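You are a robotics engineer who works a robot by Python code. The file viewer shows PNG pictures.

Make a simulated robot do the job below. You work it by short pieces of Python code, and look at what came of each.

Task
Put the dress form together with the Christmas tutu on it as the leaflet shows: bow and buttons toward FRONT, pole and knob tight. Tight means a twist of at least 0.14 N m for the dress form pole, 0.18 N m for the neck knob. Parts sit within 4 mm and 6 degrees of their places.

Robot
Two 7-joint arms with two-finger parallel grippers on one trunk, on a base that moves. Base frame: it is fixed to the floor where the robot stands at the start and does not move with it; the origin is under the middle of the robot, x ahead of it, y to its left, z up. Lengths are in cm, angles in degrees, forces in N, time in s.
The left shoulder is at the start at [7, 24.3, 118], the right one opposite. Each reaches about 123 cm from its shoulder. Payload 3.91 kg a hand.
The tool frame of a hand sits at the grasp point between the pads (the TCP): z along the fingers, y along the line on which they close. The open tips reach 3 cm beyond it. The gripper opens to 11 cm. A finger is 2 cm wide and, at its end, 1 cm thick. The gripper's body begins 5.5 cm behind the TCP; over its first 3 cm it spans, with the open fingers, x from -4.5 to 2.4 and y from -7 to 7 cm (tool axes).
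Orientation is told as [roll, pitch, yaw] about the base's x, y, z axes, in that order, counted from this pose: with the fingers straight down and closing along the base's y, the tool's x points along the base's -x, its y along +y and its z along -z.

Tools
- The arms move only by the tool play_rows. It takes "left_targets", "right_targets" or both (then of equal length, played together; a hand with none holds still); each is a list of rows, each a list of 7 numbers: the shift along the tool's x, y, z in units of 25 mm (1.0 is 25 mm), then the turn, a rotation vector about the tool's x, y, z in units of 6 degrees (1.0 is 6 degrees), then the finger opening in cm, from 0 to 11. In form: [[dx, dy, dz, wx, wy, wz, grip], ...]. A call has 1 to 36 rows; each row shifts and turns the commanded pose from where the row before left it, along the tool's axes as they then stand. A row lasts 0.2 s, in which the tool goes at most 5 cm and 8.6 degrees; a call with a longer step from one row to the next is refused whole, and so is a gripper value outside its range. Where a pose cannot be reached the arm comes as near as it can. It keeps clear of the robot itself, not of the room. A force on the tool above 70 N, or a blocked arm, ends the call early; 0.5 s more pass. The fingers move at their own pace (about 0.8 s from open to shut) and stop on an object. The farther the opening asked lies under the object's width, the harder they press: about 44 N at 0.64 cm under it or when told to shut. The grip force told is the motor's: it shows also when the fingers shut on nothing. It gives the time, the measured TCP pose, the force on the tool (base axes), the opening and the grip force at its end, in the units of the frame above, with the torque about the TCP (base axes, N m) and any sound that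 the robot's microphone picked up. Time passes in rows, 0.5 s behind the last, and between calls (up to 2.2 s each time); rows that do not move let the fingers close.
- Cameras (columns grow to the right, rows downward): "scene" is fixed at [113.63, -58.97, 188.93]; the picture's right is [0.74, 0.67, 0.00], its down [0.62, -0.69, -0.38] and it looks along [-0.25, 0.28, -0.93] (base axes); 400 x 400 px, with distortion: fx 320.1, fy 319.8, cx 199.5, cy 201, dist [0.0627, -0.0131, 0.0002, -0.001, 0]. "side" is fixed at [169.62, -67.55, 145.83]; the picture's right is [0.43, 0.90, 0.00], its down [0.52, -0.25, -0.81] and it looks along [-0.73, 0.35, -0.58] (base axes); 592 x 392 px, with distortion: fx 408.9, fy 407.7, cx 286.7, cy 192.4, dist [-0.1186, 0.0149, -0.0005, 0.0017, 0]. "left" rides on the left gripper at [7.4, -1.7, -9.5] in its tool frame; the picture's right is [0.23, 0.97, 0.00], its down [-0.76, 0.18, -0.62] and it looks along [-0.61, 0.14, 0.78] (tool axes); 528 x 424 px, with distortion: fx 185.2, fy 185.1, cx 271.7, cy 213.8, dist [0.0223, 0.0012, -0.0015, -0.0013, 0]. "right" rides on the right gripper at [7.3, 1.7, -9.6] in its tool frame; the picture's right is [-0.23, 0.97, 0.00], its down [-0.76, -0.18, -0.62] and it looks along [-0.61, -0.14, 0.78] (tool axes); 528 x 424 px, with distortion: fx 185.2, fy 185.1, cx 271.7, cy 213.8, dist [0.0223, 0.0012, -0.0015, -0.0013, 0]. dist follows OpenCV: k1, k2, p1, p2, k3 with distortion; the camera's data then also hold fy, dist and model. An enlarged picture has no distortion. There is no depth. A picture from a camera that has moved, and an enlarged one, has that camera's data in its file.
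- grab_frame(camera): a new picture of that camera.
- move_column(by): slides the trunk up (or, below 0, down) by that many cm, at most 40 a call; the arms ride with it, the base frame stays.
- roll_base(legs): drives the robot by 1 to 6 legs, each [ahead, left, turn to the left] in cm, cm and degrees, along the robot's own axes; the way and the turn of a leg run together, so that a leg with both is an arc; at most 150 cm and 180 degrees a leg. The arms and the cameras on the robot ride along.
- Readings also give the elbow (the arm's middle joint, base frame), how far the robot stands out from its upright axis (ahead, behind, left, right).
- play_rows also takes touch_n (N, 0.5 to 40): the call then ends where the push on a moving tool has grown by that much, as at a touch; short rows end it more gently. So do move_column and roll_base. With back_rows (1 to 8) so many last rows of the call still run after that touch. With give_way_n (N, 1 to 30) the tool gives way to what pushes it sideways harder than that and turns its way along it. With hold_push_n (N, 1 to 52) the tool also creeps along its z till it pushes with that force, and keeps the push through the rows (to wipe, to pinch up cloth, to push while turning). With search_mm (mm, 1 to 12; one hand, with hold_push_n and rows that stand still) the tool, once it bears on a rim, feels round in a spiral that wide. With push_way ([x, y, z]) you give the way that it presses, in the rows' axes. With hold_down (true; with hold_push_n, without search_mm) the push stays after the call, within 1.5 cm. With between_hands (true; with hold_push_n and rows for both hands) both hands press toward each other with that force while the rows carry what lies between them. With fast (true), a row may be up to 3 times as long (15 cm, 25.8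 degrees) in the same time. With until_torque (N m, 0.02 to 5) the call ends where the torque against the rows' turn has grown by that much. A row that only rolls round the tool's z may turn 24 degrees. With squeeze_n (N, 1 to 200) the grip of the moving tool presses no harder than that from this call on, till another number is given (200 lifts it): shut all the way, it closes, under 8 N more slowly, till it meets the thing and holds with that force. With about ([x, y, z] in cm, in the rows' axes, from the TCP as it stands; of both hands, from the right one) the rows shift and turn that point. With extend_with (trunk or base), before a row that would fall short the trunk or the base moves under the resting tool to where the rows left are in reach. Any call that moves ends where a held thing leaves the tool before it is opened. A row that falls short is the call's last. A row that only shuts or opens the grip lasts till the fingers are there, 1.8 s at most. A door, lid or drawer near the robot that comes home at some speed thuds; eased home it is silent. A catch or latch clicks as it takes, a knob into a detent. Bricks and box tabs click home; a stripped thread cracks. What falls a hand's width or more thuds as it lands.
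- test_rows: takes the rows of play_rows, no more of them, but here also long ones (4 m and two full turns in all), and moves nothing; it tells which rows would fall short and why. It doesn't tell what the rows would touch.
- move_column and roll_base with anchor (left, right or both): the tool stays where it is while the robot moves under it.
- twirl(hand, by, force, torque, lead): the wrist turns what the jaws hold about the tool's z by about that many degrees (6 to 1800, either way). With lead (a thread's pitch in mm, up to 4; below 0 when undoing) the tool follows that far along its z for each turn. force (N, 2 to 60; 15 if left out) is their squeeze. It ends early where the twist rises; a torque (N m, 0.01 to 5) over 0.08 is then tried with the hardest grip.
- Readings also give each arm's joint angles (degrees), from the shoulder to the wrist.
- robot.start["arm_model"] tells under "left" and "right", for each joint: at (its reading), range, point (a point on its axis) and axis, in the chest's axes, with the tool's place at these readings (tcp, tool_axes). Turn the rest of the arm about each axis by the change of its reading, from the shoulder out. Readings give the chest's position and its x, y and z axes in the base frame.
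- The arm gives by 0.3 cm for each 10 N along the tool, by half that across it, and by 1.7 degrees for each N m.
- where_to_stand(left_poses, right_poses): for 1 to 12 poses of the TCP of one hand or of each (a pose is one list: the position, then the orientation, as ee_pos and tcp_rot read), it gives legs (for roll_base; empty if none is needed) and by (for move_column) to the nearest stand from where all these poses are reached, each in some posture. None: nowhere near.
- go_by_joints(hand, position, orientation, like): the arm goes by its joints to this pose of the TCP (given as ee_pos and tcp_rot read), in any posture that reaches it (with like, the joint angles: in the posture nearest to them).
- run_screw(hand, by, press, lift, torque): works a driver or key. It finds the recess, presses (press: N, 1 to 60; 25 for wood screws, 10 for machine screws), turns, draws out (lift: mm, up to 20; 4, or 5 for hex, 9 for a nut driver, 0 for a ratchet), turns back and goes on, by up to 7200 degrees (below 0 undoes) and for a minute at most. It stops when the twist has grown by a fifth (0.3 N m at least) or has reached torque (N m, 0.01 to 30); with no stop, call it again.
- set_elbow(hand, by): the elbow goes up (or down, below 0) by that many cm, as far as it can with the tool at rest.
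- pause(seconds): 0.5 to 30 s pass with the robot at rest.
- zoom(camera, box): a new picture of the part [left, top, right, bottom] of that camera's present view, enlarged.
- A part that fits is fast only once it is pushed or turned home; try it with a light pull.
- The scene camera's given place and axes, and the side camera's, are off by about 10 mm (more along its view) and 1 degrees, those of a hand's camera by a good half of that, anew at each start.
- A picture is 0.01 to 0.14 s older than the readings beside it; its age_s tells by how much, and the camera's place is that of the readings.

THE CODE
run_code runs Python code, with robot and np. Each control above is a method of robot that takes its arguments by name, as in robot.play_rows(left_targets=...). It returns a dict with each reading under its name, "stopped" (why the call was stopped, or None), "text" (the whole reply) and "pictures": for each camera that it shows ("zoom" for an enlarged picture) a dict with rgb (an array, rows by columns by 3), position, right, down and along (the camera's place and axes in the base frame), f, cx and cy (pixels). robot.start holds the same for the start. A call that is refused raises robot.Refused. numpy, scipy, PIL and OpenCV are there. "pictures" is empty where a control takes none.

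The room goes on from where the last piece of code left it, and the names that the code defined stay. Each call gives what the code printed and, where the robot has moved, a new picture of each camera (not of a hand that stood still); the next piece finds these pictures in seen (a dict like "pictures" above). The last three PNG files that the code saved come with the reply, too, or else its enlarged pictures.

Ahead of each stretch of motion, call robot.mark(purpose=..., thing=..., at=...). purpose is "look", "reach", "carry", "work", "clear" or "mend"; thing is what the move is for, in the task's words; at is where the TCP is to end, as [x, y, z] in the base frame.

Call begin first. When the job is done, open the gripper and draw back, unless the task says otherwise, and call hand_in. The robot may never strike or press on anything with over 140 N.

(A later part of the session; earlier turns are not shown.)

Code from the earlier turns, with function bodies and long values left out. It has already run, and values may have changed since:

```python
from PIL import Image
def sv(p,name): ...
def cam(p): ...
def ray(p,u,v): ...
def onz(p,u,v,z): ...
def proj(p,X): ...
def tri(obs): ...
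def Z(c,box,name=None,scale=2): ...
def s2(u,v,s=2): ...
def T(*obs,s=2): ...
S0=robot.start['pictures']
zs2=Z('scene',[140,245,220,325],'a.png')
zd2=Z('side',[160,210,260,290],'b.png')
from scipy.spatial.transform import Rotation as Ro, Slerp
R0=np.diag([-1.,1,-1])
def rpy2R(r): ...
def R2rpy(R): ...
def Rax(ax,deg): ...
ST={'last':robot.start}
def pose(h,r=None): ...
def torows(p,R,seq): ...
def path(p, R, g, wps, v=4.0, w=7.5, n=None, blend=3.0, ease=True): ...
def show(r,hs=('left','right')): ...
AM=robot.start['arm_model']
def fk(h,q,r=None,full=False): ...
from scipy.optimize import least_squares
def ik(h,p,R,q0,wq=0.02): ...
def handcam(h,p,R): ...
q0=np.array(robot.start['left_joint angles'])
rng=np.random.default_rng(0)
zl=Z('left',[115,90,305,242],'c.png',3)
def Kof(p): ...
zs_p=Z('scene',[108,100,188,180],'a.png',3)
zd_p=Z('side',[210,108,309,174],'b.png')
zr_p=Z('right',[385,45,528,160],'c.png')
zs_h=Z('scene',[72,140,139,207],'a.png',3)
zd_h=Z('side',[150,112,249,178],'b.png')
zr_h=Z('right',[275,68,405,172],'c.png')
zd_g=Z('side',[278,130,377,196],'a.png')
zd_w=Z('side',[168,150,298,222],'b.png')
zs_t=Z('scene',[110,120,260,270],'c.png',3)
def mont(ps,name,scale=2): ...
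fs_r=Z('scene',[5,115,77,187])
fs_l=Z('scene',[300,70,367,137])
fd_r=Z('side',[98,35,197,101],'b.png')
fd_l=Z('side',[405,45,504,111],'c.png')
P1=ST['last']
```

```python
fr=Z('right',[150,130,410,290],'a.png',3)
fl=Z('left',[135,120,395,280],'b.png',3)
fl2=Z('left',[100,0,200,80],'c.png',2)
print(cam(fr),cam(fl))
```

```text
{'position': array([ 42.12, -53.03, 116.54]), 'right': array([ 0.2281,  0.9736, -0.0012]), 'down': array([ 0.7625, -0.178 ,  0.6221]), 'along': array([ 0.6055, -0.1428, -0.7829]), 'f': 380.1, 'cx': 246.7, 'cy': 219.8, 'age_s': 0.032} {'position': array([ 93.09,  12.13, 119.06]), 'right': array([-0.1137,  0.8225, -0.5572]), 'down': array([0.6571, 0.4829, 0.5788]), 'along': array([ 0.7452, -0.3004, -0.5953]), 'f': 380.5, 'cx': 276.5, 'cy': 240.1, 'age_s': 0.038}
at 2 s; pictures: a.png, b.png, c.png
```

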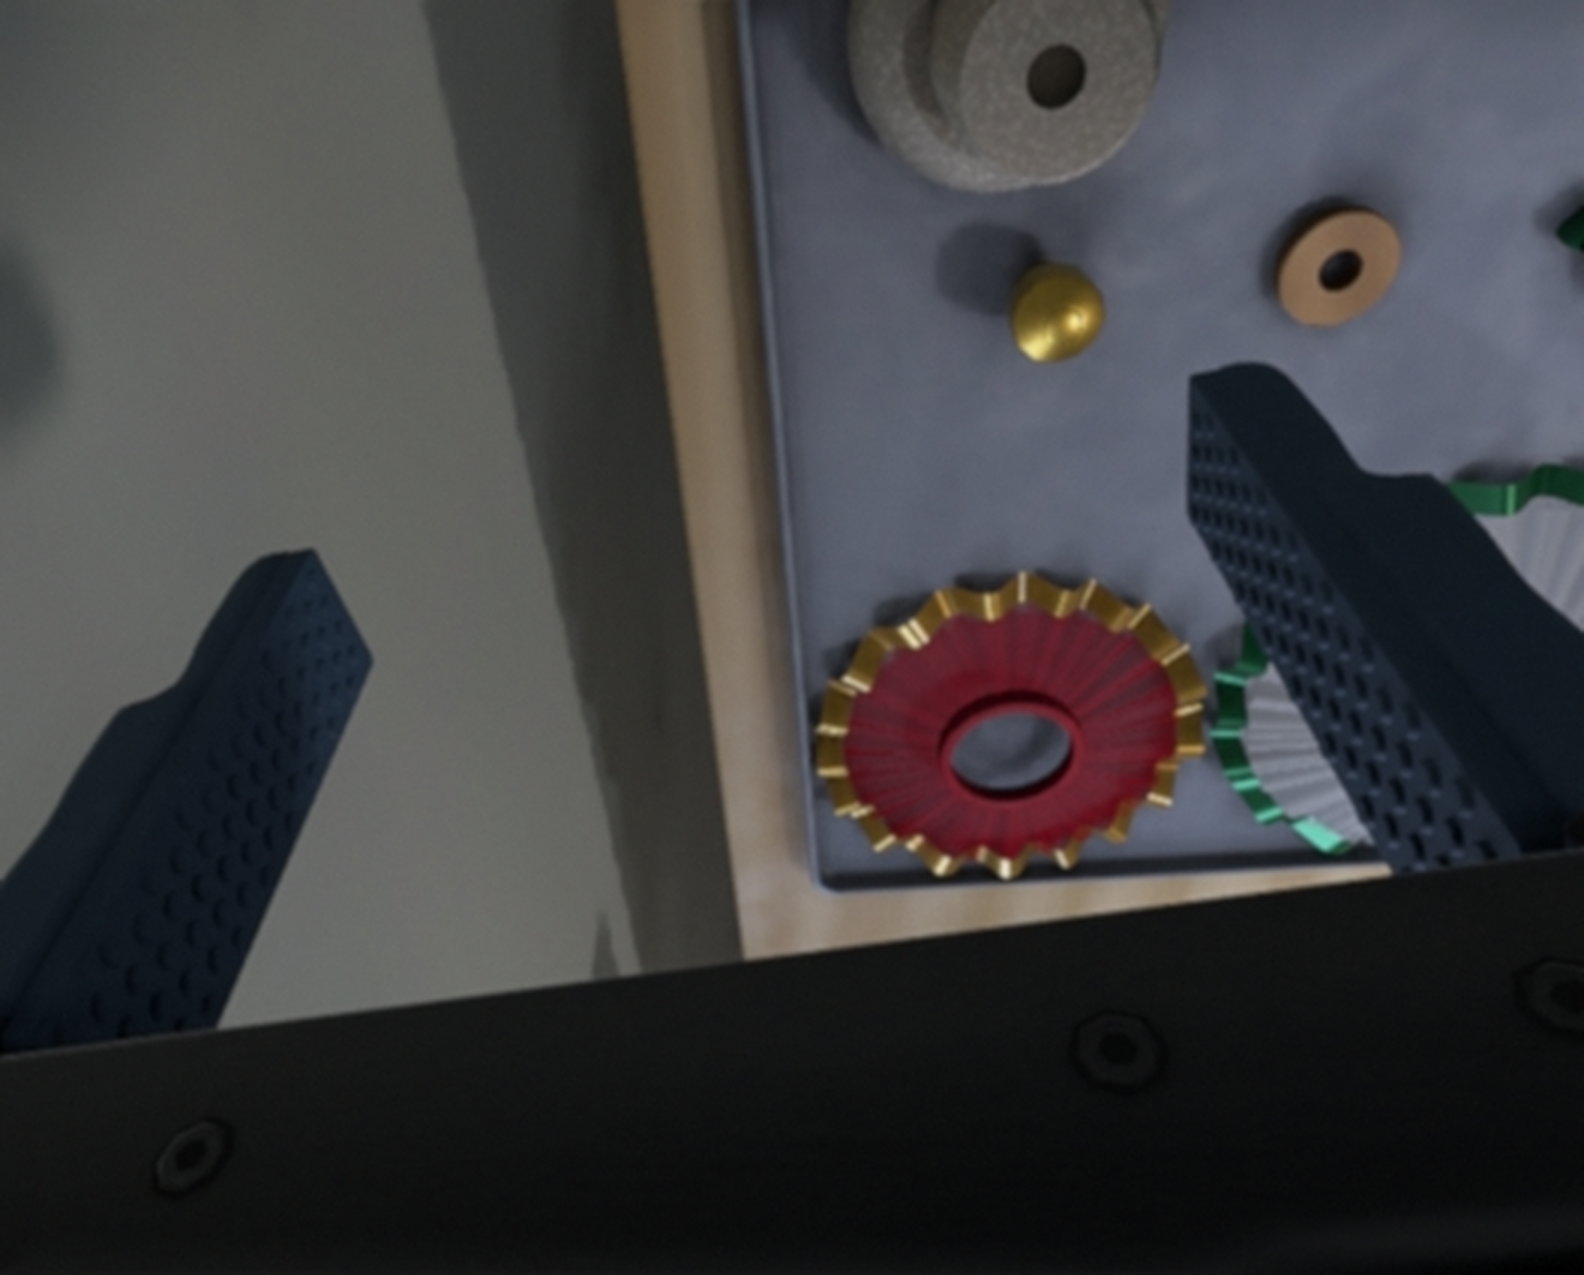

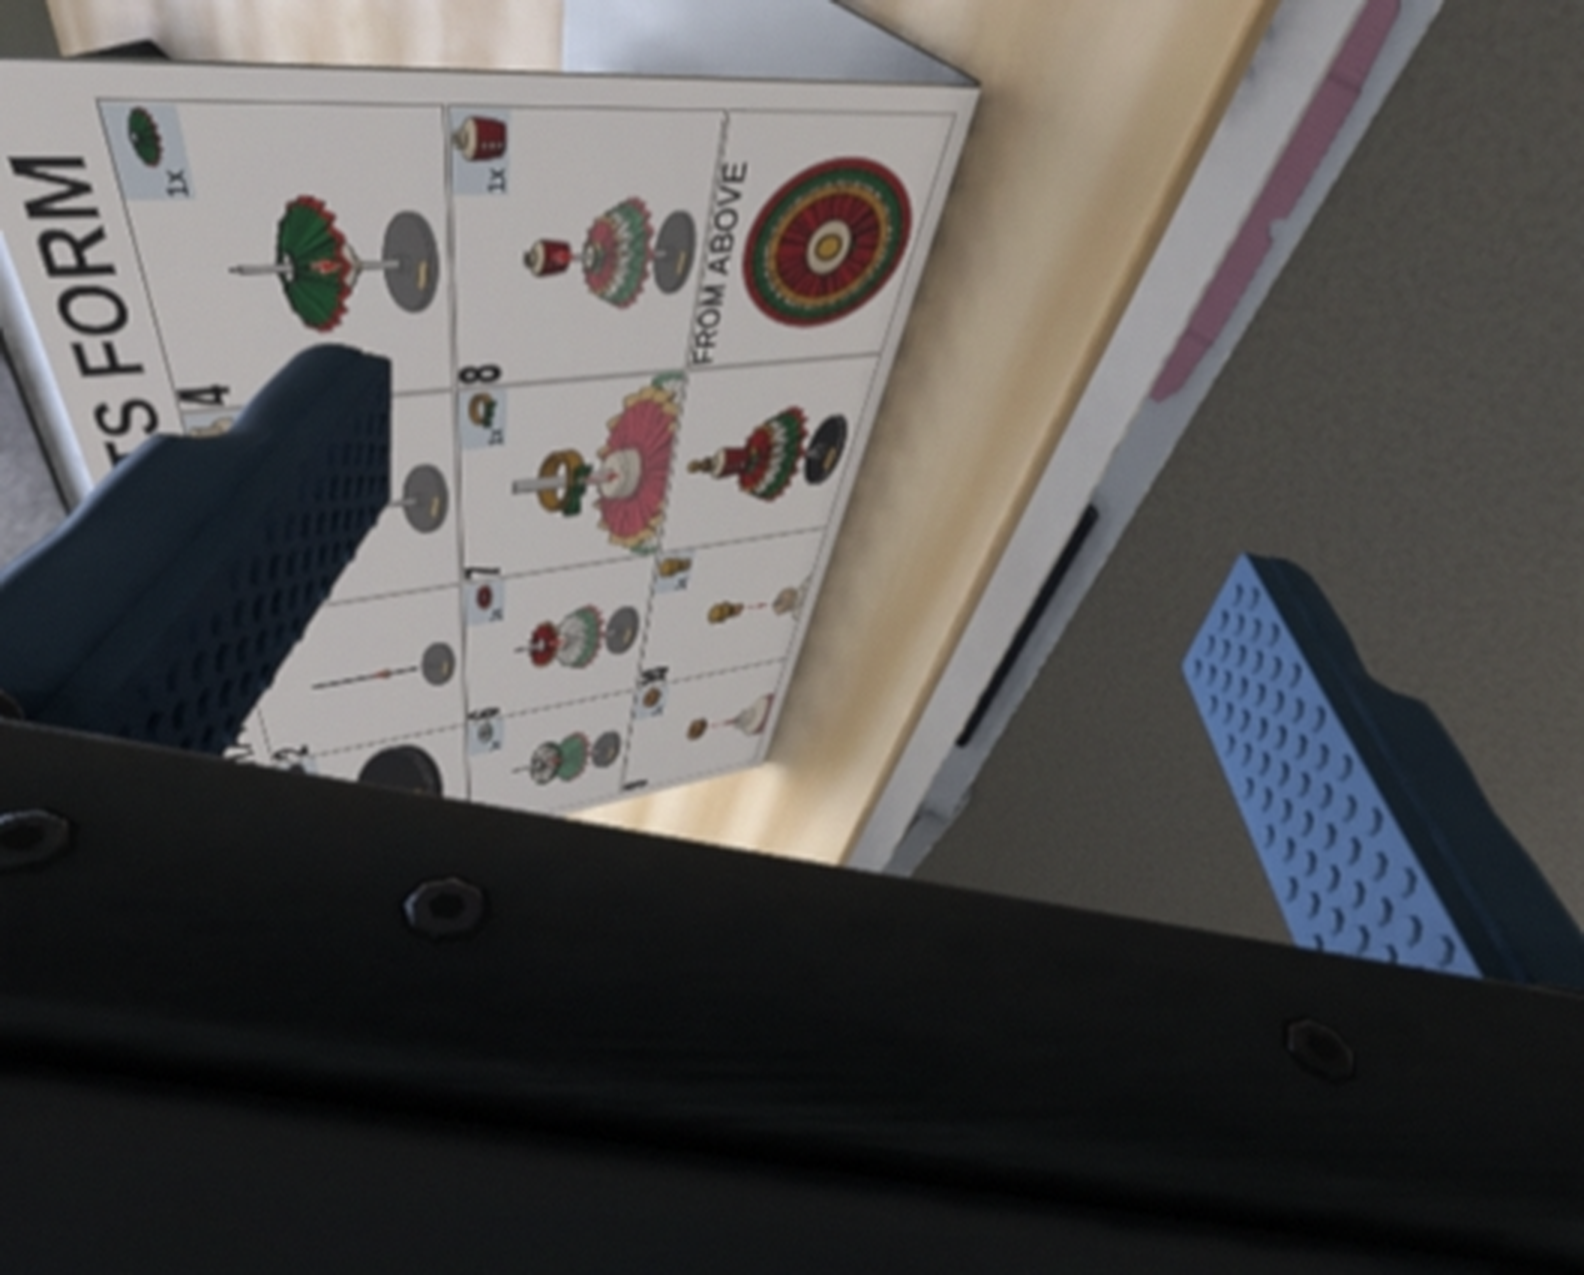

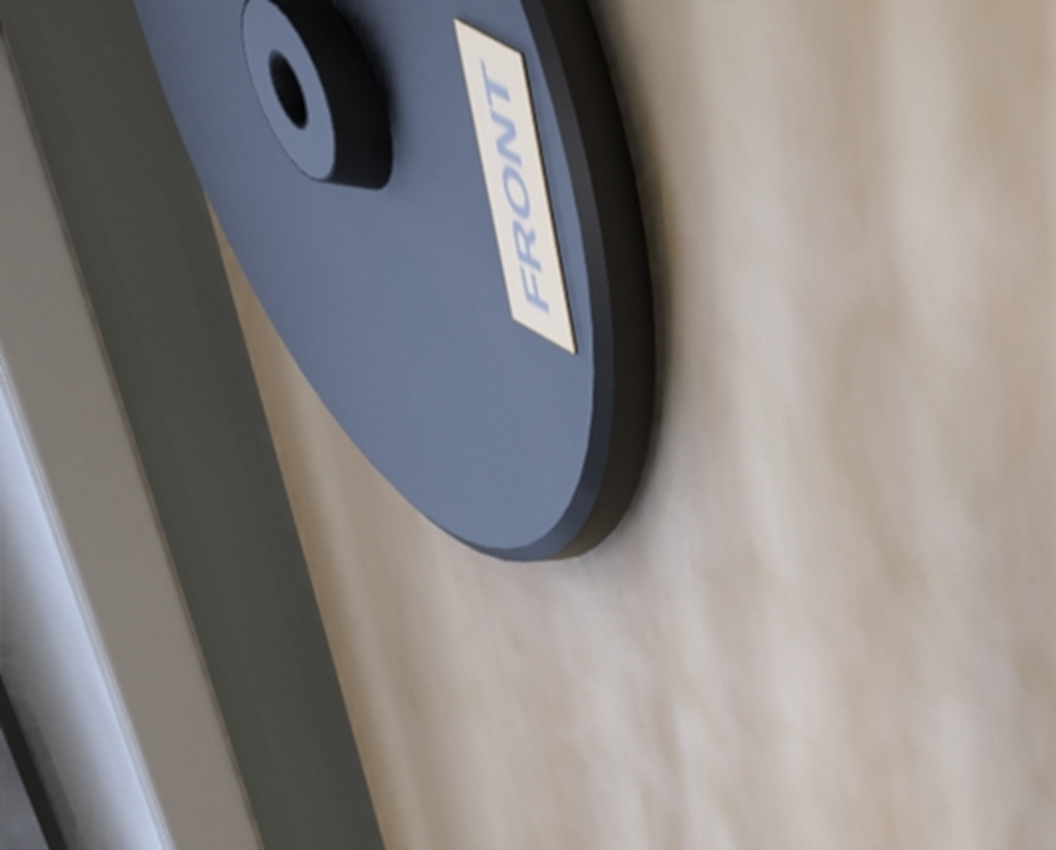

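```python
OBS=[];FOB=[]
def ob(c,p,s,sig=1.5,**pts):
    for n,(u,v) in pts.items(): OBS.append((c,cam(p),n,*s2(u,v,s),sig/s if s>1 else sig))
def fob(c,p,s,h,r,lst,sig=2):
    P,R=pose(h,r)
    for sx,sy,u,v in lst: FOB.append((c,cam(p),P,R,r[h+'_opening'],sx,sy,*s2(u,v,s),sig/s))
ob('scene',zs_p,3,2,bust=(986,337),washer=(310,1073),belt=(666,810),ptop=(83,760),pbot=(917,186),A1=(198,625),A2=(247,686),B1=(761,243),B2=(811,297))
ob('side',zd_p,2,2,bust=(940,158),washer=(145,541),belt=(537,462),ptop=(95,341),A2=(253,329))
ob('right',zr_p,2,3,ptop=(84,262),A1=(327,162),A2=(285,297),belt=(393,720))
ob('scene',zs_h,3,2,hips=(245,442),knob=(623,777),washer=(1010,566))
ob('side',zd_h,2,2,hips=(389,193),washer=(857,496))
ob('right',zr_h,2,2,hips=(394,405),knob=(403,737),washer=(773,663))
ob('scene',zs2,2,1.5,base=(381,379),Ti=(458,220),To=(511,179),Fo=(607,297),Fi=(556,341))
ob('side',zd2,2,1.5,base=(580,321),Ti=(776,248),To=(863,230),Fo=(907,362),Fi=(817,382))
ob('left',fl2,2,2.5,base=(287,89),Ti=(455,19),To=(521,55),Fo=(576,352),Fi=(513,317))
ob('scene',zs_t,3,3,green=(869,230),white=(528,549),red=(228,833))
ob('side',zd_g,2,2,green=(598,241)); ob('side',zd_w,2,2,white=(854,245),red=(305,411))
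ob('right',fr,3,3,red=(1011,752))
fob('right',fr,3,'right',P1,[(1,-1,313,549),(-1,-1,373,660),(1,1,1191,377),(-1,1,1190,519)])
fob('left',fl,3,'left',P1,[(1,-1,390,358),(-1,-1,390,503),(1,1,1245,552),(-1,1,1182,667)])
fob('scene',fs_r,2,'right',P1,[(-1,-1,340,632),(-1,1,681,354)],4)
fob('scene',fs_l,2,'left',P1,[(1,1,411,541),(-1,1,483,574)],4)
fob('side',fd_r,2,'right',P1,[(-1,-1,439,656),(-1,1,872,586)],4)
fob('side',fd_l,2,'left',P1,[(1,1,613,692),(-1,1,682,704),(-1,-1,370,497)],4)
CN=['scene','side','left','right'];CAL={c:np.zeros(6) for c in CN};PT={};FP=np.array([1.,3.,0])
def corr(c,p,x=None):
    x=CAL[c] if x is None else x
    B=np.array([p['right'],p['down'],p['along']]).T; U,_,Vt=np.linalg.svd(B);B=U@Vt
    B2=B@Ro.from_rotvec(np.radians(x[3:])).as_matrix()
    q=dict(p);q.update(position=np.array(p['position'])+B@x[:3],right=B2[:,0],down=B2[:,1],along=B2[:,2]);return q
def pj(p,X):
    if p.get('dist') is not None: return proj(p,X)[0]
    d=X-p['position'];z=d@p['along'];return np.array([p['cx']+p['f']*(d@p['right'])/z,p['cy']+p['f']*(d@p['down'])/z])
def BA(verbose=True):
    global FP
    names=[n for n in dict.fromkeys(o[2] for o in OBS) if len({tuple(np.round(o[1]['position'])) for o in OBS if o[2]==n})>1]
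    X0=[tri([(corr(o[0],o[1]),o[3],o[4]) for o in OBS if o[2]==n])[0] for n in names]
    O=[o for o in OBS if o[2] in names]
    def f(x):
        C={c:x[6*i:6*i+6] for i,c in enumerate(CN)};fp=x[24:27];P=dict(zip(names,x[27:].reshape(-1,3)));r=[];cache={}
        for c,p,n,u,v,sg in O:
            k=(c,p['f'],p['cx'],p['cy'],*p['position'])
            if k not in cache: cache[k]=corr(c,p,C[c])
            q=cache[k];D=np.linalg.norm(P[n]-q['position'])
            s=np.hypot(sg,(0.06/D+0.001)*p['f'] if c in('left','right') else 0)
            r+=list((pj(q,P[n])-[u,v])/s)
        for c,p,Pp,R,op,sx,sy,u,v,sg in FOB:
            X=Pp+R@[sx*fp[0],sy*(op/2+fp[2]),fp[1]];q=corr(c,p,C[c])
            s=np.hypot(sg,(0.08 if c in('scene','side') else .02)/np.linalg.norm(X-q['position'])*p['f'])
            r+=list((pj(q,X)-[u,v])/s)
        for c in CN: r+=list(C[c]/([1,1,1.5,1,1,1] if c in('scene','side') else [.5,.5,.6,.6,.6,.6]))
        r+=list((fp-[1,3,0])/[.1,.05,.05])
        return np.array(r)
    s=least_squares(f,np.r_[np.concatenate([CAL[c] for c in CN]),FP,np.ravel(X0)],loss='soft_l1')
    for i,c in enumerate(CN): CAL[c]=s.x[6*i:6*i+6]
    FP=s.x[24:27];PT.update(zip(names,s.x[27:].reshape(-1,3)))
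    sd=np.sqrt(np.diag(np.linalg.inv(s.jac.T@s.jac)))
    if verbose:
        for i,c in enumerate(CN): print(c,CAL[c].round(2),sd[6*i:6*i+6].round(2))
        print('FP',FP.round(2),'rms',np.sqrt((s.fun**2).mean()).round(2))
        for i,n in enumerate(names): print(n,PT[n].round(2),sd[27+3*i:30+3*i].round(2))
        e=s.fun[:2*(len(O)+len(FOB))].reshape(-1,2);lab=[(o[0],o[2]) for o in O]+[(o[0],'finger',o[5],o[6]) for o in FOB]
        print([(l,x.round(1).tolist()) for l,x in zip(lab,e) if np.abs(x).max()>2])
BA()
```

```text
scene [-0.41 -0.14  1.16 -1.07 -0.33 -0.19] [0.62 0.56 0.16 0.32 0.3  0.09]
side [-0.23 -0.08 -0.01  0.17 -0.38  0.22] [0.36 0.53 0.19 0.28 0.17 0.1 ]
left [ 0.06  0.96 -0.26  0.44  0.06 -0.46] [0.08 0.06 0.14 0.21 0.28 0.14]
right [-0.09 -0.37 -0.3   0.22 -0.22 -0.68] [0.08 0.11 0.13 0.41 0.24 0.17]
FP [0.98 3.   0.08] rms 0.45
bust [ 58.74 -14.47  87.8 ] [0.18 0.12 0.2 ]
washer [ 57.74 -38.04  81.01] [0.15 0.09 0.15]
belt [ 59.12 -27.08  81.42] [0.17 0.11 0.17]
ptop [ 47.54 -36.11  81.86] [0.17 0.11 0.18]
A1 [ 46.9  -31.59  81.97] [0.18 0.13 0.25]
A2 [ 49.09 -31.91  81.97] [0.18 0.11 0.19]
hips [ 48.55 -47.67  88.25] [0.13 0.08 0.14]
knob [ 56.67 -46.89  83.31] [0.14 0.09 0.18]
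base [ 99.22 -54.62  82.89] [0.14 0.13 0.21]
Ti [ 97.41 -49.21  81.66] [0.14 0.12 0.19]
To [ 97.76 -47.05  81.69] [0.13 0.12 0.19]
Fo [102.67 -47.72  81.64] [0.13 0.13 0.2 ]
Fi [102.4  -49.89  81.66] [0.14 0.13 0.21]
green [ 77.29 -10.25  85.12] [0.23 0.16 0.2 ]
white [ 76.25 -31.75  83.49] [0.22 0.13 0.19]
red [ 75.32 -49.64  81.9 ] [0.2  0.11 0.18]
[(('right', 'A1'), [2.2, -0.2])]
at 2 s; pictures: none, as the robot has not moved
```

```python
def oz(c,p,s,u,v,z): return onz(corr(c,cam(p)),*s2(u,v,s),z)
def rad(c,p,s,pts,C): return [round(float(np.linalg.norm(oz(c,p,s,u,v,C[2])[:2]-C[:2])),2) for u,v in pts]
def zat(c,p,s,u,v,C,r):
    # height of a point on the near side of a vertical cylinder of radius r round C
    o,d=ray(corr(c,cam(p)),*s2(u,v,s));a=d[:2]@d[:2];b=2*d[:2]@(o[:2]-C[:2]);cc=(o[:2]-C[:2])@(o[:2]-C[:2])-r*r
    D=b*b-4*a*cc;t=(-b-np.sqrt(max(D,0)))/2/a;return round(float((o+t*d)[2]),2)
def sil(c,p,s,u,v,C):
    o,d=ray(corr(c,cam(p)),*s2(u,v,s));t=(C[:2]-o[:2])@d[:2]/(d[:2]@d[:2]);X=o+t*d;return round(float(np.linalg.norm(X[:2]-C[:2])),2),round(float(X[2]),2)
print('washer r',rad('scene',zs_h,3,[(925,566),(1098,566),(977,566),(1043,566)],PT['washer']),'bottom',zat('side',zd_h,2,862,552,PT['washer'],1.6))
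print('hips top r',rad('scene',zs_h,3,[(134,442),(357,442),(210,442),(281,442)],PT['hips']),'waist',[sil('side',zd_h,2,*x,PT['hips']) for x in [(303,215),(322,335),(484,200),(500,325),(298,343),(269,420),(580,400),(524,315)]])
print('hips bulge scene',[sil('scene',zs_h,3,*x,PT['hips']) for x in [(172,718),(535,478)]],'right',[sil('right',zr_h,2,*x,PT['hips']) for x in [(150,480),(520,170)]])
print('shoulder z',zat('side',zd_h,2,415,376,PT['hips'],2.25),zat('side',zd_h,2,415,390,PT['hips'],2.85))
print('knob',[sil('side',zd_h,2,*x,PT['knob']) for x in [(467,495),(571,485),(472,530),(497,570),(564,565),(519,477)]],'bottom',zat('side',zd_h,2,532,591,PT['knob'],.8),'head',zat('side',zd_h,2,523,517,PT['knob'],1.25),zat('side',zd_h,2,525,552,PT['knob'],1.25))
print('belt',rad('side',zd_p,2,[(429,462),(644,462),(446,462),(628,462)],PT['belt']),zat('side',zd_p,2,538,552,PT['belt'],2.7))
for n,p,pts,b in [('green',zd_g,[(482,245),(714,241),(500,245),(697,241)],(598,328)),('white',zd_w,[(761,248),(947,243),(776,248),(932,243)],(857,316)),('red',zd_w,[(207,420),(403,405),(223,420),(388,405)],(312,487))]:
    print(n,rad('side',p,2,pts,PT[n]),zat('side',p,2,*b,PT[n],2.75))
print('skirts',sil('side',zd_g,2,163,410,PT['green']),sil('side',zd_w,2,556,330,PT['white']),sil('side',zd_w,2,42,470,PT['red']))
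print('bust',rad('scene',zs_p,3,[(920,337),(1052,337),(953,337),(1021,337)],PT['bust']),[sil('side',zd_p,2,*x,PT['bust']) for x in [(885,160),(885,200),(816,235),(1065,230),(814,270),(1069,265),(840,400),(1043,400)]])
print('base',rad('scene',zs2,2,[(334,379),(428,379),(362,379),(400,379)],PT['base']),sil('side',zd2,2,226,425,PT['base']),zat('side',zd2,2,560,667,PT['base'],9))
z=PT['ptop'][2]
pp={n:oz('scene',zs_p,3,*x,z) for n,x in dict(top=(80,762),tsh=(124,729),c1=(630,379),c2=(698,337),bsh=(884,208),bthr=(908,193),bot=(919,186)).items()}
for n,x in pp.items(): print(n,x.round(2),np.linalg.norm(x-pp['bot']).round(2))
print('pole dia',np.linalg.norm(oz('scene',zs_p,3,113,710,z)-oz('scene',zs_p,3,137,748,z)),np.degrees(np.arctan2(*(pp['bot']-pp['top'])[[1,0]])))
f=(PT['Ti']+PT['To']+PT['Fi']+PT['Fo'])/4; d=PT['Fo']+PT['Fi']-PT['To']-PT['Ti']; print('front',np.degrees(np.arctan2(d[1],d[0]))+90)
print('tray rim',[oz('scene',zs_p,3,*x,81.2).round(1) for x in [(150,590),(600,285),(900,85)]])
print('table edge',[oz('scene',S0['scene'],1,*x,80).round(1) for x in [(58,180),(130,277),(215,398)]])
zw=Z('side',[40,0,240,392],'a.png');zw2=Z('scene',[0,150,250,400],'b.png')
```

```text
washer r [1.75, 1.82, 0.68, 0.69] bottom 80.17
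hips top r [2.16, 2.18, 0.69, 0.7] waist [(2.35, 87.94), (2.43, 84.29), (2.49, 87.7), (2.38, 83.86), (3.11, 84.16), (4.27, 81.96), (4.24, 81.24), (3.07, 84.09)]
hips bulge scene [(4.39, 81.76), (4.31, 82.01)] right [(4.16, 86.69), (3.55, 89.79)]
shoulder z 83.78 83.67
knob [(1.43, 82.98), (1.3, 82.86), (1.45, 81.9), (0.98, 80.57), (0.79, 80.44), (0.01, 83.3)] bottom 80.23 head 82.77 81.7
belt [3.02, 2.95, 2.55, 2.51] 80.1
green [2.98, 2.97, 2.52, 2.54] 84.16
white [2.95, 2.98, 2.47, 2.5] 82.58
red [2.95, 2.98, 2.47, 2.52] 80.99
skirts (11.13, 80.09) (9.64, 81.42) (7.96, 81.65)
bust [1.62, 1.62, 0.81, 0.86] [(1.54, 87.75), (1.55, 86.53), (3.51, 85.5), (3.52, 85.61), (3.59, 84.41), (3.64, 84.52), (2.92, 80.24), (2.94, 80.2)]
base [1.5, 1.5, 0.61, 0.6] (8.36, 82.52) 80.74
top [ 47.54 -36.2   81.86] 26.76
tsh [ 47.65 -34.82  81.86] 25.37
c1 [ 49.62 -18.98  81.86] 9.42
c2 [ 50.   -16.89  81.86] 7.29
bsh [ 50.75 -10.77  81.86] 1.13
bthr [ 50.89 -10.01  81.86] 0.36
bot [50.95 -9.66 81.86] 0.0
pole dia 1.3012233349922797 82.6874283314695
front 82.17576301761778
tray rim [array([ 44.7, -31.5,  81.2]), array([ 46.6, -17.2,  81.2]), array([47.9, -7.4, 81.2])]
table edge [array([ 40.8, -57.6,  80. ]), array([ 85.9, -63.9,  80. ]), array([129. , -70.3,  80. ])]
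at 2 s; pictures: a.png, b.png
```

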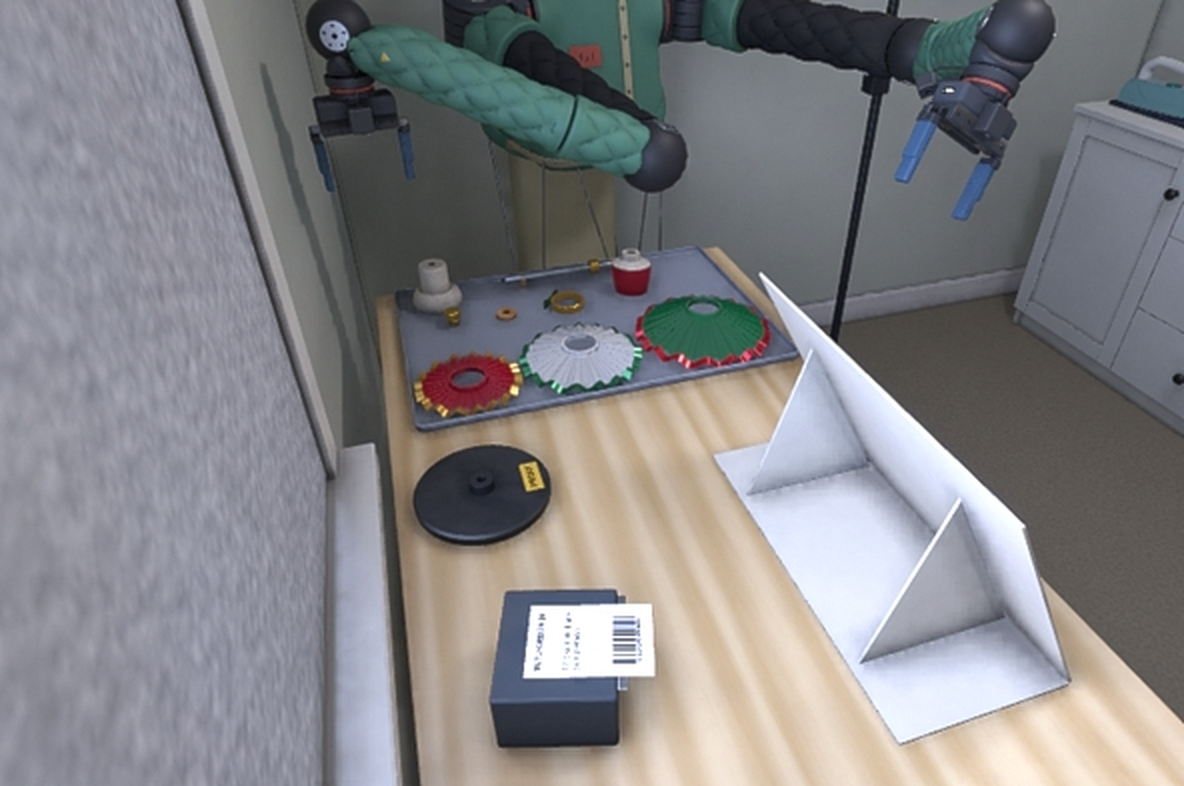

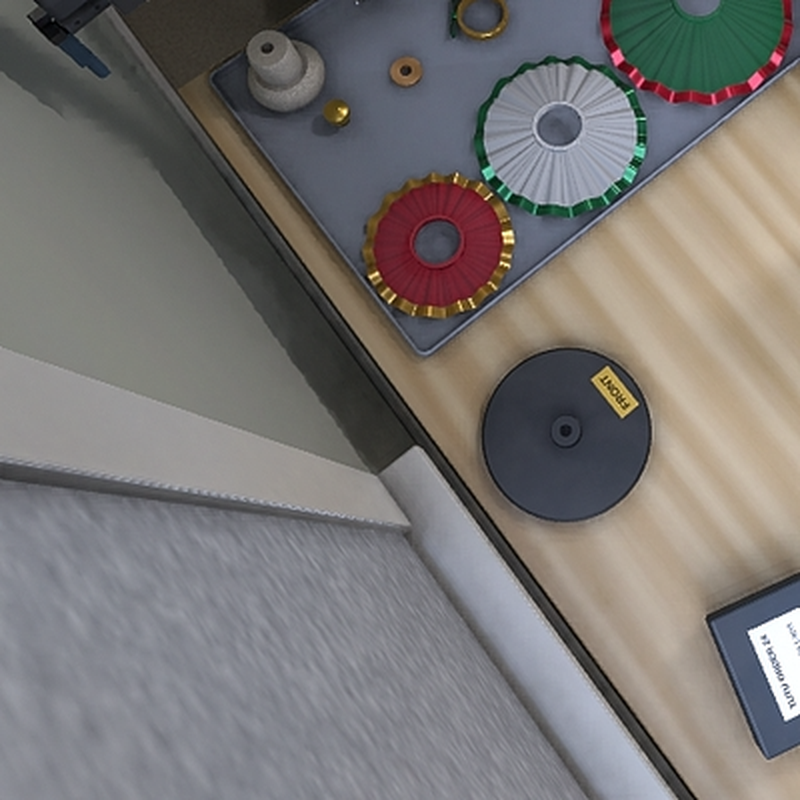

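```python
def TT(*obs):
    X,e=tri([(corr(c,cam(p)),*s2(u,v,s)) for c,p,s,u,v in obs]);return X.round(2),e
print('sill',TT(('side',zw,2,374,445),('scene',zw2,2,417,445)),'wall',TT(('side',zw,2,342,450),('scene',zw2,2,378,474)),'frame',TT(('side',zw,2,335,478),('scene',zw2,2,410,528)))
# floor stand: intersect the vertical planes through its pole
def hl(c,u,v):
    o,d=ray(corr(c,cam(S0[c])),u,v);return o[:2],d[:2]
(o1,d1),(o2,d2)=hl('scene',246.5,60),hl('side',410,100)
t=np.linalg.solve(np.c_[d1,-d2],o2-o1);print('stand',o1+t[0]*d1)
print('leaflet top near',TT(('side',zd_g,2,957,33),('left',zl,3,78,121)))
for h in('left','right'):
    print(h,[x.round(1) for x in fk(h,P1[h+'_joint angles'],full=True)[2]])
```

```text
sill (array([ 89.97, -65.39,  85.36]), [0.06, 0.06]) wall (array([ 89.25, -69.43,  85.44]), [0.22, 0.22]) frame (array([ 95.13, -70.77,  86.15]), [0.05, 0.05])
stand [45.20915944 49.28112505]
leaflet top near (array([105.68, -20.66, 106.28]), [0.01, 0.01])
left [array([  6.9,  15.7, 117.9]), array([  6.9,  24.3, 117.8]), array([ 21.4,  31.5, 117. ]), array([ 56.9,  45.1, 116.1]), array([ 71.5,  38.5, 119.6]), array([ 97.5,  18.6, 128.6]), array([ 98.5,  15.7, 124.1])]
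right [array([  6.9, -15.5, 117.9]), array([  6.9, -24.2, 117.9]), array([ 21.8, -19.2, 113.8]), array([ 57.9, -10.7, 105.3]), array([ 57.1, -25.6, 112.1]), array([ 47.8, -54.9, 126.6]), array([ 47.9, -54.9, 121.1])]
at 2 s; pictures: none, as the robot has not moved
```

```python
def fkq(h,q,dz=0):
    m=AM[h]; Rt=np.eye(3);t=np.zeros(3);pts=[];ax=[]
    for i in range(7):
        a=np.array(m['axis'][i]);pt=np.array(m['point'][i]); pts.append(Rt@pt+t);ax.append(Rt@a)
        Ri=Rax(a,q[i]-m['at'][i]); t=t+Rt@(pt-Ri@pt); Rt=Rt@Ri
    r=ST['last'];C=np.array(r['chest axes']).T;c=np.array(r['chest position'])+[0,0,dz]
    p=c+C@(Rt@np.array(m['tcp'])+t); R=C@Rt@np.array(m['tool_axes']).T
    pts=np.array([c+C@x for x in pts]);ax=np.array([C@a for a in ax])
    J=np.vstack([np.cross(ax,p-pts).T/100,ax.T]);return p,R,pts,J
def sim(h,q,seq,dz=0):
    q=np.array(q,float);lo,hi=np.array(AM[h]['range']).T;out=[]
    for P,Q,g in seq:
        for it in range(6):
            p,R,pts,J=fkq(h,q,dz);e=np.r_[(P-p)/100,Ro.from_matrix(Q@R.T).as_rotvec()]
            w=np.ones(7)
            for k in range(3):
                dq=np.degrees(w*((J*w).T@np.linalg.solve((J*w)@(J*w).T+1e-5*np.eye(6),e)))
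                bad=((q+dq>hi)&(dq>0))|((q+dq<lo)&(dq<0))
                if not bad.any():break
                w[bad]=0
            q=np.clip(q+dq,lo,hi)
        p,R,pts,J=fkq(h,q,dz);out.append((q.copy(),pts[3],np.linalg.norm(P-p),pts))
    return out
for h in('left','right'):
    p,R,_,_=fkq(h,P1[h+'_joint angles']);print(h,(p-pose(h)[0]).round(2),np.degrees(Ro.from_matrix(R@pose(h)[1].T).as_rotvec()).round(2))
p,R=pose('left',robot.start);o=sim('left',q0,path(p,R,11,[(*pose('left'),11)]));print(o[-1][0].round(1),o[-1][1].round(1))
t=robot.test_rows(right_targets=[[-4,4,0,0,0,0,11]]);print({k:v for k,v in t.items() if k!='pictures'})
def Rh(psi,th):  # fingers point along heading psi, th degrees off the vertical, camera on top
    return Rax([0,0,1],psi)@Rax([0,1,0],-th)@Rax([0,0,1],180)@R0
def allsol(h,P,R,dz,n=60):
    lo,hi=np.array(AM[h]['range']).T;S=[]
    for i in range(n):
        q=rng.uniform(lo,hi);o=sim(h,q,[(np.array(P,float),R,0)]*6,dz)[-1]
        if o[2]<.1 and np.degrees(Ro.from_matrix(fkq(h,o[0],dz)[1]@R.T).magnitude())<.5 and o[0][5]>0 and o[0][4]*(1 if h=='right' else -1)>-60:S.append(o)
    return sorted(S,key=lambda o:o[0][2])
for dz in(0,20):
  for n,P,R in[('hand',[75,-30,115],Rh(-7,0)),('base',[99,-54.6,105],Rh(0,0)),('hips',[48,-47,88],Rh(-40,33))]:
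    print(dz,n)
    for o in allsol('right',P,R,dz,40)[::3]:print('   ',o[0].round(),o[1].round())
```

```text
left [-1.5   0.04  1.2 ] [ 0.03 -0.59  0.04]
right [-1.26 -0.09  0.66] [-0.05 -0.78  0.15]
[  84.7   24.   -66.9   62.   -84.3   78.3 -147.9] [ 57.6  43.3 114.6]
{'stopped': None, 'text': 'right hand would fall short: row 1 (row 1: joint 2, 6 at its end (1 is at the shoulder); short by 8.3 cm and 0.0 degrees; another posture of the arm reaches the last pose; with extend_with the robot looks for a place from which the rows are in reach)', 'right hand would fall short': 'row 1 (row 1: joint 2, 6 at its end (1 is at the shoulder); short by 8.3 cm and 0.0 degrees; another posture of the arm reaches the last pose; with extend_with the robot looks for a place from which the rows are in reach)'}
0 hand
    [ 143.   39. -147.  104.  -54.   68.   44.] [ 36. -56. 151.]
    [-34. 146.  27. 104. -48.  64.  41.] [ 35. -53. 154.]
0 base
    [ 113.   35. -141.   51.  -51.   76.    2.] [ 50. -53. 133.]
    [-66. 146.  37.  51. -49.  76.   1.] [ 50. -53. 134.]
0 hips
20 hand
20 base
20 hips
at 2 s; pictures: scene, side
```

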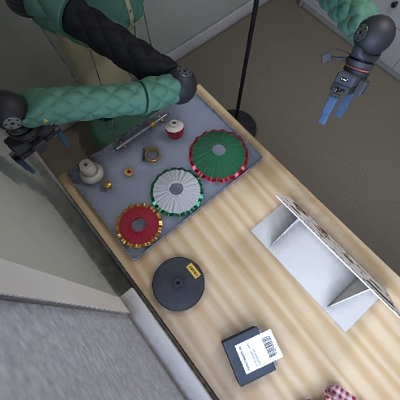

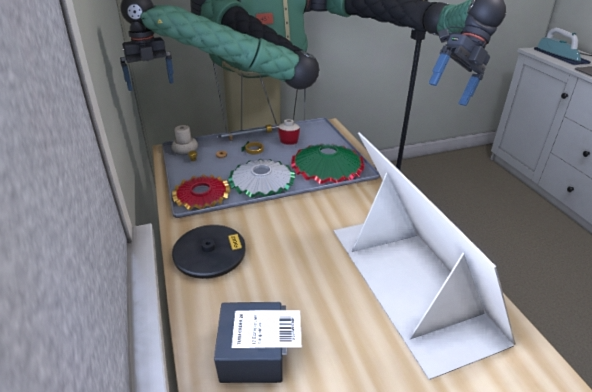

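```python
OFF=np.array([1.35,0,-.9]);ROFF=Rax([0,1,0],.65)
def wrap(q): return (np.array(q)+180)%360-180
def swivel(h,P,R,dz=0,dx=0,dy=0,seed=None,step=14):
    P=np.array(P,float)-OFF-[dx,dy,0];R=ROFF.T@R;lo,hi=np.array(AM[h]['range']).T
    q=np.array(seed if seed is not None else ([80,20,60,80,60,80,0] if h=='right' else [80,20,-60,80,-60,80,0]),float)
    def conv(q,n):
        for it in range(n):
            p,Q,pts,J=fkq(h,q,dz);e=np.r_[(P-p)/100,Ro.from_matrix(R@Q.T).as_rotvec()]
            d=np.degrees(J.T@np.linalg.solve(J@J.T+1e-4*np.eye(6),e));q=q+d*min(1,20/(np.abs(d).max()+1e-9))
        return q,np.linalg.norm(e),pts,J
    q,e,pts,J=conv(q,40)
    if e>.003:return []
    out=[];n0=None
    for k in range(60):
        n=np.linalg.svd(J)[2][-1]
        if n0 is not None and n@n0<0:n=-n
        n0=n;q,e,pts,J=conv(q+n*step,3)
        for fs in(0,1):
          for fw in(0,1):
            w=q.copy()
            if fs:w[0]+=180;w[1]=180-w[1];w[2]+=180
            if fw:w[4]+=180;w[5]*=-1;w[6]+=180
            w=wrap(w)
            if (w>lo).all() and (w<hi).all() and w[1]<100 and w[5]>0: out.append((w,pts[3]+OFF+[dx,dy,0]))
    return sorted(out,key=lambda o:o[0][2])
def lst(h,n,P,R,k=5,**kw):
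    S=swivel(h,P,R,**kw);print(n,kw,len(S))
    for i in (np.unique(np.linspace(0,len(S)-1,k).astype(int)) if S else []):print('    ',S[i][0].round().astype(int).tolist(),S[i][1].round().tolist())
for dz in(0,25):
  for n,P,R in[('hand',[78,-35,113],Rh(-7,0)),('base',[99,-54.6,105],Rh(0,0)),('hips',[48,-47,88],Rh(-40,33)),('green',[75,-10,86],Rh(-20,52)),('place',[97,-54,97],Rh(-20,52))]:
    lst('right',n,P,R,dz=dz)
```

```text
hand {'dz': 0} 11
     [141, 43, -146, 101, -57, 70, 41] [37.0, -59.0, 147.0]
     [130, 51, -128, 101, -68, 80, 47] [38.0, -64.0, 138.0]
     [108, 56, -98, 101, -79, 95, 51] [40.0, -67.0, 127.0]
     [93, 56, -77, 101, -86, 104, 53] [41.0, -67.0, 119.0]
     [140, -22, 145, 101, 44, 60, -37] [43.0, -6.0, 154.0]
base {'dz': 0} 34
     [117, 36, -145, 55, -49, 74, 3] [50.0, -54.0, 135.0]
     [87, 44, -74, 55, -100, 99, 10] [50.0, -59.0, 116.0]
     [72, 35, -34, 55, -131, 114, 2] [52.0, -54.0, 106.0]
     [86, -6, 72, 55, 104, 102, -46] [62.0, -22.0, 114.0]
     [116, 2, 141, 55, 37, 70, -35] [58.0, -29.0, 138.0]
hips {'dz': 0} 0
green {'dz': 0} 13
     [115, 15, -144, 119, -139, 72, 143] [57.0, -36.0, 137.0]
     [97, 30, -122, 119, -147, 87, 123] [56.0, -49.0, 121.0]
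     [75, 37, -96, 119, -159, 96, 105] [52.0, -54.0, 105.0]
     [19, 7, -28, 119, 157, 95, 40] [29.0, -29.0, 67.0]
     [11, -17, -12, 119, 144, 82, 17] [21.0, -8.0, 67.0]
place {'dz': 0} 30
     [117, 52, -140, 90, -135, 39, 89] [41.0, -65.0, 130.0]
     [67, 59, -67, 90, -144, 60, 59] [37.0, -69.0, 107.0]
     [40, 38, -16, 90, -161, 74, 31] [39.0, -57.0, 86.0]
     [64, -20, 62, 90, 150, 66, -42] [56.0, -9.0, 96.0]
     [118, -8, 142, 90, 138, 27, -108] [57.0, -19.0, 139.0]
hand {'dz': 25} 13
     [119, 45, -143, 102, -74, 56, 50] [44.0, -61.0, 159.0]
     [100, 55, -115, 102, -88, 72, 53] [42.0, -67.0, 146.0]
     [77, 57, -84, 102, -98, 86, 52] [40.0, -68.0, 135.0]
     [55, 52, -54, 102, -109, 101, 49] [39.0, -65.0, 124.0]
     [121, -21, 146, 102, 63, 46, -49] [54.0, -6.0, 165.0]
base {'dz': 25} 43
     [98, 35, -141, 51, -52, 61, 2] [54.0, -53.0, 146.0]
     [69, 41, -68, 51, -107, 86, 7] [49.0, -57.0, 128.0]
     [54, 25, -11, 51, -155, 103, -8] [50.0, -46.0, 116.0]
     [69, -4, 66, 51, 121, 92, -42] [59.0, -24.0, 124.0]
     [98, 3, 140, 51, 48, 60, -38] [62.0, -29.0, 147.0]
hips {'dz': 25} 0
green {'dz': 25} 17
     [89, 13, -144, 102, -155, 75, 146] [61.0, -35.0, 138.0]
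     [19, 22, -48, 102, 159, 78, 71] [27.0, -42.0, 94.0]
     [8, 10, -31, 102, 151, 71, 56] [19.0, -31.0, 89.0]
     [2, -4, -17, 102, 144, 62, 41] [14.0, -19.0, 88.0]
     [-1, -20, -4, 102, 140, 52, 25] [11.0, -6.0, 91.0]
place {'dz': 25} 27
     [95, 45, -141, 78, -159, 34, 118] [48.0, -61.0, 143.0]
     [66, 54, -91, 78, -158, 42, 83] [40.0, -66.0, 128.0]
     [42, 49, -50, 78, -162, 48, 59] [35.0, -63.0, 115.0]
     [63, -20, 85, 78, 159, 45, -62] [55.0, -9.0, 119.0]
     [97, -4, 145, 78, 164, 30, -126] [62.0, -22.0, 146.0]
at 2 s; pictures: none, as the robot has not moved
```

```python
def tcp_for(gp,R,zt=2.4,xt=0): return np.array(gp,float)-R@[xt,0,zt]
lo,hi=np.array(AM['right']['range']).T
KP=[('hand',[78,-38,112],Rh(-7,0)),('base',[99.2,-54.6,105],Rh(0,0)),('basehi',[99.2,-54.6,120],Rh(0,0))]
for n,g,a,t in[('hips',[48.5,-47.7,86.5],-30,35),('hips',[48.5,-47.7,86.5],-45,52),('hipshi',[99.2,-54.6,117],-30,35),('green',[77.3,-10.2,84.6],-10,52),('red',[75.3,-49.6,81.5],-30,52),('place',[99.2,-54.6,95.5],-30,52),('beltA',[59,-27,81],58,33),('beltAp',[99.2,-54.6,98.7],-85,33),('beltB',[59,-27,81],188,33),('beltBp',[99.2,-54.6,98.7],45,33),('bust',[58.7,-14.5,86],60,0),('washer',[57.7,-38,80.4],0,0)]:
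    KP.append((n,tcp_for(g,Rh(a,t)),Rh(a,t)))
for dz in(18,29):
  print('dz',dz)
  for n,P,R in KP:
    S=[s for s in swivel('right',P,R,dz=dz,step=12) if s[0][4]>0]
    if not S:print(n,'none');continue
    m=[np.minimum(s[0]-lo,hi-s[0]).min() for s in S];b=S[int(np.argmax(m))]
    print(n,len(S),'margin',round(max(m)),b[0].round().astype(int).tolist(),b[1].round().tolist(),'q3',round(S[0][0][2]),round(S[-1][0][2]))
```

```text
dz 18
hand 2 margin 1 [123, -22, 141, 102, 61, 51, -50] [53.0, -6.0, 161.0] q3 141 147
base 26 margin 21 [98, -2, 126, 53, 61, 68, -43] [62.0, -25.0, 141.0] q3 25 147
basehi 22 margin 20 [108, -3, 125, 55, 55, 75, -42] [60.0, -25.0, 150.0] q3 38 147
hips none
hips 10 margin 5 [-25, 6, 13, 135, 159, 70, 40] [-11.0, -31.0, 85.0] q3 -6 29
hipshi 21 margin 17 [57, -6, 36, 81, 147, 90, -10] [55.0, -21.0, 109.0] q3 23 145
green 6 margin 10 [2, -10, -11, 109, 154, 62, 19] [14.0, -14.0, 82.0] q3 -34 -6
red none
place 21 margin 10 [44, -13, 45, 82, 154, 54, -15] [47.0, -15.0, 98.0] q3 23 138
beltA none
beltAp 33 margin 23 [51, 1, 22, 61, 134, 92, 59] [52.0, -27.0, 104.0] q3 -6 145
beltB none
beltBp 17 margin 22 [96, 1, 125, 62, 101, 72, -114] [62.0, -28.0, 138.0] q3 63 147
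bust none
washer 1 margin 2 [11, -20, 33, 117, 156, 113, -41] [21.0, -8.0, 85.0] q3 33 33
dz 29
hand 1 margin 3 [114, -20, 142, 100, 69, 46, -54] [56.0, -7.0, 164.0] q3 142 142
base 22 margin 22 [89, -1, 123, 47, 67, 65, -42] [62.0, -26.0, 143.0] q3 30 145
basehi 25 margin 21 [101, -2, 126, 54, 58, 69, -42] [62.0, -25.0, 155.0] q3 25 141
hips none
hips 14 margin 11 [-29, 20, 2, 124, 153, 65, 63] [-13.0, -43.0, 100.0] q3 -41 29
hipshi 18 margin 13 [51, -6, 37, 80, 151, 82, -9] [52.0, -21.0, 114.0] q3 23 145
green 9 margin 12 [0, -6, -12, 99, 152, 52, 27] [12.0, -17.0, 92.0] q3 -52 -1
red none
place 20 margin 9 [42, -13, 51, 74, 155, 43, -17] [45.0, -15.0, 108.0] q3 27 124
beltA 1 margin 1 [85, -21, 146, 110, 133, 73, -171] [59.0, -7.0, 139.0] q3 146 146
beltAp 32 margin 24 [48, 1, 24, 53, 133, 84, 64] [51.0, -27.0, 113.0] q3 -6 145
beltB none
beltBp 15 margin 25 [85, 2, 122, 55, 110, 71, -114] [62.0, -29.0, 139.0] q3 67 145
bust 1 margin 4 [-1, -19, 4, 112, 160, 108, -71] [11.0, -7.0, 95.0] q3 4 4
washer 3 margin 2 [89, -20, 145, 107, 116, 39, -102] [60.0, -8.0, 142.0] q3 32 145
at 2 s; pictures: none, as the robot has not moved
```

```python
def rod(a,d):
    t=np.radians(d);K=np.array([[0,-a[2],a[1]],[a[2],0,-a[0]],[-a[1],a[0],0]]);return np.eye(3)+np.sin(t)*K+(1-np.cos(t))*K@K
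MD={h:(np.array(AM[h]['axis'])/np.linalg.norm(AM[h]['axis'],axis=1)[:,None],np.array(AM[h]['point']),np.array(AM[h]['at']),np.array(AM[h]['tcp']),np.array(AM[h]['tool_axes']).T) for h in AM}
CT=Rax([0,1,0],1.25)
def fkq(h,q,B=(0,0,0,0)):
    A,Pn,at,tcp,ta=MD[h];Rz=rod([0,0,1],B[2]);Rt=Rz@CT;t=Rz@[2.55,0,117.9+B[3]]+[B[0],B[1],0];pts=[];ax=[]
    for i in range(7):
        pts.append(Rt@Pn[i]+t);ax.append(Rt@A[i]);Ri=rod(A[i],q[i]-at[i]);t=t+Rt@(Pn[i]-Ri@Pn[i]);Rt=Rt@Ri
    p=Rt@tcp+t;pts=np.array(pts);ax=np.array(ax)
    return p,Rt@ta,pts,np.vstack([np.cross(ax,p-pts).T/100,ax.T])
for h in('left','right'): print(fkq(h,P1[h+'_joint angles'])[0]-pose(h)[0])
def rv(M):
    return Ro.from_matrix(M).as_rotvec()
def swivel(h,P,R,B,step=14):
    P=np.array(P,float);lo,hi=np.array(AM[h]['range']).T
    def conv(q,n):
        for it in range(n):
            p,Q,pts,J=fkq(h,q,B);e=np.r_[(P-p)/100,rv(R@Q.T)]
            d=np.degrees(J.T@np.linalg.solve(J@J.T+1e-4*np.eye(6),e));q=q+d*min(1,20/(np.abs(d).max()+1e-9))
        return q,np.linalg.norm(e),pts,J
    q,e,pts,J=conv(np.array([80,20,60,80,60,80,0.] if h=='right' else [80,20,-60,80,-60,80,0.]),35)
    if e>.003:return []
    out=[];n0=None
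    for k in range(55):
        n=np.linalg.svd(J)[2][-1]
        if n0 is not None and n@n0<0:n=-n
        n0=n;q,e,pts,J=conv(q+n*step,2)
        for fs in(0,1):
          for fw in(0,1):
            w=q.copy()
            if fs:w[0]+=180;w[1]=180-w[1];w[2]+=180
            if fw:w[4]+=180;w[5]*=-1;w[6]+=180
            w=wrap(w)
            if (w[:6]>lo[:6]).all() and (w[:6]<hi[:6]).all() and w[1]<100 and w[3]>0: out.append((w,pts[3]))
    return sorted(out,key=lambda o:o[0][2])
wall=lambda e: (e[1]+69.4+(e[0]-89.3)*.14)*.99
def table(B,sel,KP):
  print('B',B)
  for n,P,R in KP:
    S=[s for s in swivel('right',P,R,B) if sel(s[0]) and wall(s[1])>11]
    if not S:print('  ',n,'none');continue
    m=[np.minimum(s[0]-lo,hi-s[0])[:6].min() for s in S];b=S[int(np.argmax(m))]
    print('  ',n,len(S),'m',round(max(m)),b[0].round().astype(int).tolist(),b[1].round().tolist(),'q3',round(S[0][0][2]),round(S[-1][0][2]))
KP[0]=('hand',[88,-42,110],Rh(-7,0))
table((0,0,0,28),lambda q:q[5]<0 and abs(q[2])<90,KP)
table((-6,-4,25,10),lambda q:q[5]>0 and q[2]>40,KP)
table((-8,-6,35,15),lambda q:q[5]>0 and q[2]>40,KP)
```

```text
[-0.19875339  0.00180081  0.25131251]
[-0.03449946 -0.10699813  0.21367873]
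B (0, 0, 0, 28)
   hand 7 m 6 [53, -17, 48, 82, -48, -108, 143] [51.0, -11.0, 116.0] q3 -21 57
   base 15 m 22 [59, 33, -38, 47, 49, -93, -180] [49.0, -52.0, 124.0] q3 -38 88
   basehi 29 m 17 [77, -6, 70, 54, -68, -97, 136] [61.0, -22.0, 135.0] q3 -31 88
   hips 6 m 18 [-20, -2, 23, 126, 1, -71, -171] [-8.0, -24.0, 94.0] q3 14 41
   hips 5 m 20 [-25, -3, 16, 124, -24, -55, -143] [-11.0, -22.0, 95.0] q3 6 27
   hipshi 17 m 27 [46, 4, 22, 80, -17, -88, -177] [49.0, -30.0, 111.0] q3 -9 85
   green 15 m 45 [24, 27, -57, 99, -15, -69, -106] [30.0, -46.0, 101.0] q3 -85 2
   red 16 m 42 [-1, 19, 0, 96, -13, -51, -137] [11.0, -42.0, 95.0] q3 0 49
   place 22 m 51 [30, 28, -15, 74, -1, -56, -136] [35.0, -49.0, 105.0] q3 -15 85
   beltA 6 m 34 [-9, 20, -1, 110, 45, -77, 129] [3.0, -42.0, 95.0] q3 -1 30
   beltAp 19 m 28 [48, 5, 16, 53, -39, -87, -113] [50.0, -30.0, 112.0] q3 -68 87
   beltB none
   beltBp 23 m 36 [43, 30, -7, 54, 55, -79, 122] [42.0, -51.0, 113.0] q3 -7 90
   bust 8 m 11 [13, 27, -36, 112, 30, -104, 163] [21.0, -47.0, 98.0] q3 -36 3
   washer 7 m 13 [-3, 20, -1, 107, 20, -102, -174] [8.0, -42.0, 95.0] q3 -1 35
B (-6, -4, 25, 10)
   hand 17 m 25 [119, 4, 122, 90, 57, 61, -45] [58.0, -9.0, 152.0] q3 64 146
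   base 20 m 36 [97, 17, 104, 61, 77, 79, -51] [66.0, -19.0, 132.0] q3 52 145
   basehi 17 m 36 [114, 19, 110, 60, 57, 79, -46] [63.0, -21.0, 146.0] q3 58 145
   hips 7 m 1 [80, -7, 124, 143, 161, 80, -95] [58.0, 3.0, 116.0] q3 113 138
   hips none
   hipshi 22 m 30 [74, 8, 64, 86, 128, 85, -27] [63.0, -11.0, 114.0] q3 45 145
   green none
   red none
   place 19 m 21 [82, 0, 102, 90, 143, 42, -60] [62.0, -3.0, 119.0] q3 49 135
   beltA 7 m 15 [92, -8, 131, 128, 127, 90, -164] [59.0, 4.0, 127.0] q3 42 146
   beltAp 20 m 32 [63, 9, 62, 70, 106, 82, 42] [60.0, -13.0, 105.0] q3 45 146
   beltB 5 m 10 [101, -10, 137, 110, 56, 57, 125] [57.0, 6.0, 135.0] q3 116 143
   beltBp 19 m 32 [100, 23, 115, 70, 103, 80, -116] [65.0, -24.0, 135.0] q3 42 145
   bust none
   washer 5 m 4 [38, -19, 75, 124, 136, 110, -65] [35.0, 4.0, 87.0] q3 75 104
B (-8, -6, 35, 15)
   hand 18 m 34 [111, 12, 113, 91, 68, 64, -52] [62.0, -5.0, 150.0] q3 71 147
   base 24 m 40 [95, 28, 107, 61, 77, 75, -52] [67.0, -18.0, 136.0] q3 53 146
   basehi 19 m 37 [111, 28, 105, 62, 62, 78, -49] [65.0, -19.0, 148.0] q3 61 145
   hips none
   hips none
   hipshi 29 m 39 [112, 16, 107, 87, 93, 42, -46] [62.0, -9.0, 151.0] q3 50 146
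   green none
   red none
   place 16 m 16 [75, 10, 102, 88, 148, 43, -58] [61.0, -3.0, 118.0] q3 61 129
   beltA 14 m 19 [-21, 10, 43, 125, -131, 91, -47] [6.0, -40.0, 83.0] q3 43 147
   beltAp 24 m 40 [63, 17, 75, 69, 102, 75, 42] [61.0, -11.0, 110.0] q3 41 145
   beltB 9 m 18 [89, -5, 129, 108, 69, 65, 118] [56.0, 12.0, 129.0] q3 92 145
   beltBp 22 m 33 [95, 34, 114, 68, 107, 80, -117] [67.0, -23.0, 135.0] q3 43 145
   bust none
   washer 14 m 16 [92, 7, 131, 122, 114, 55, -100] [62.0, 2.0, 131.0] q3 42 147
at 2 s; pictures: none, as the robot has not moved
```

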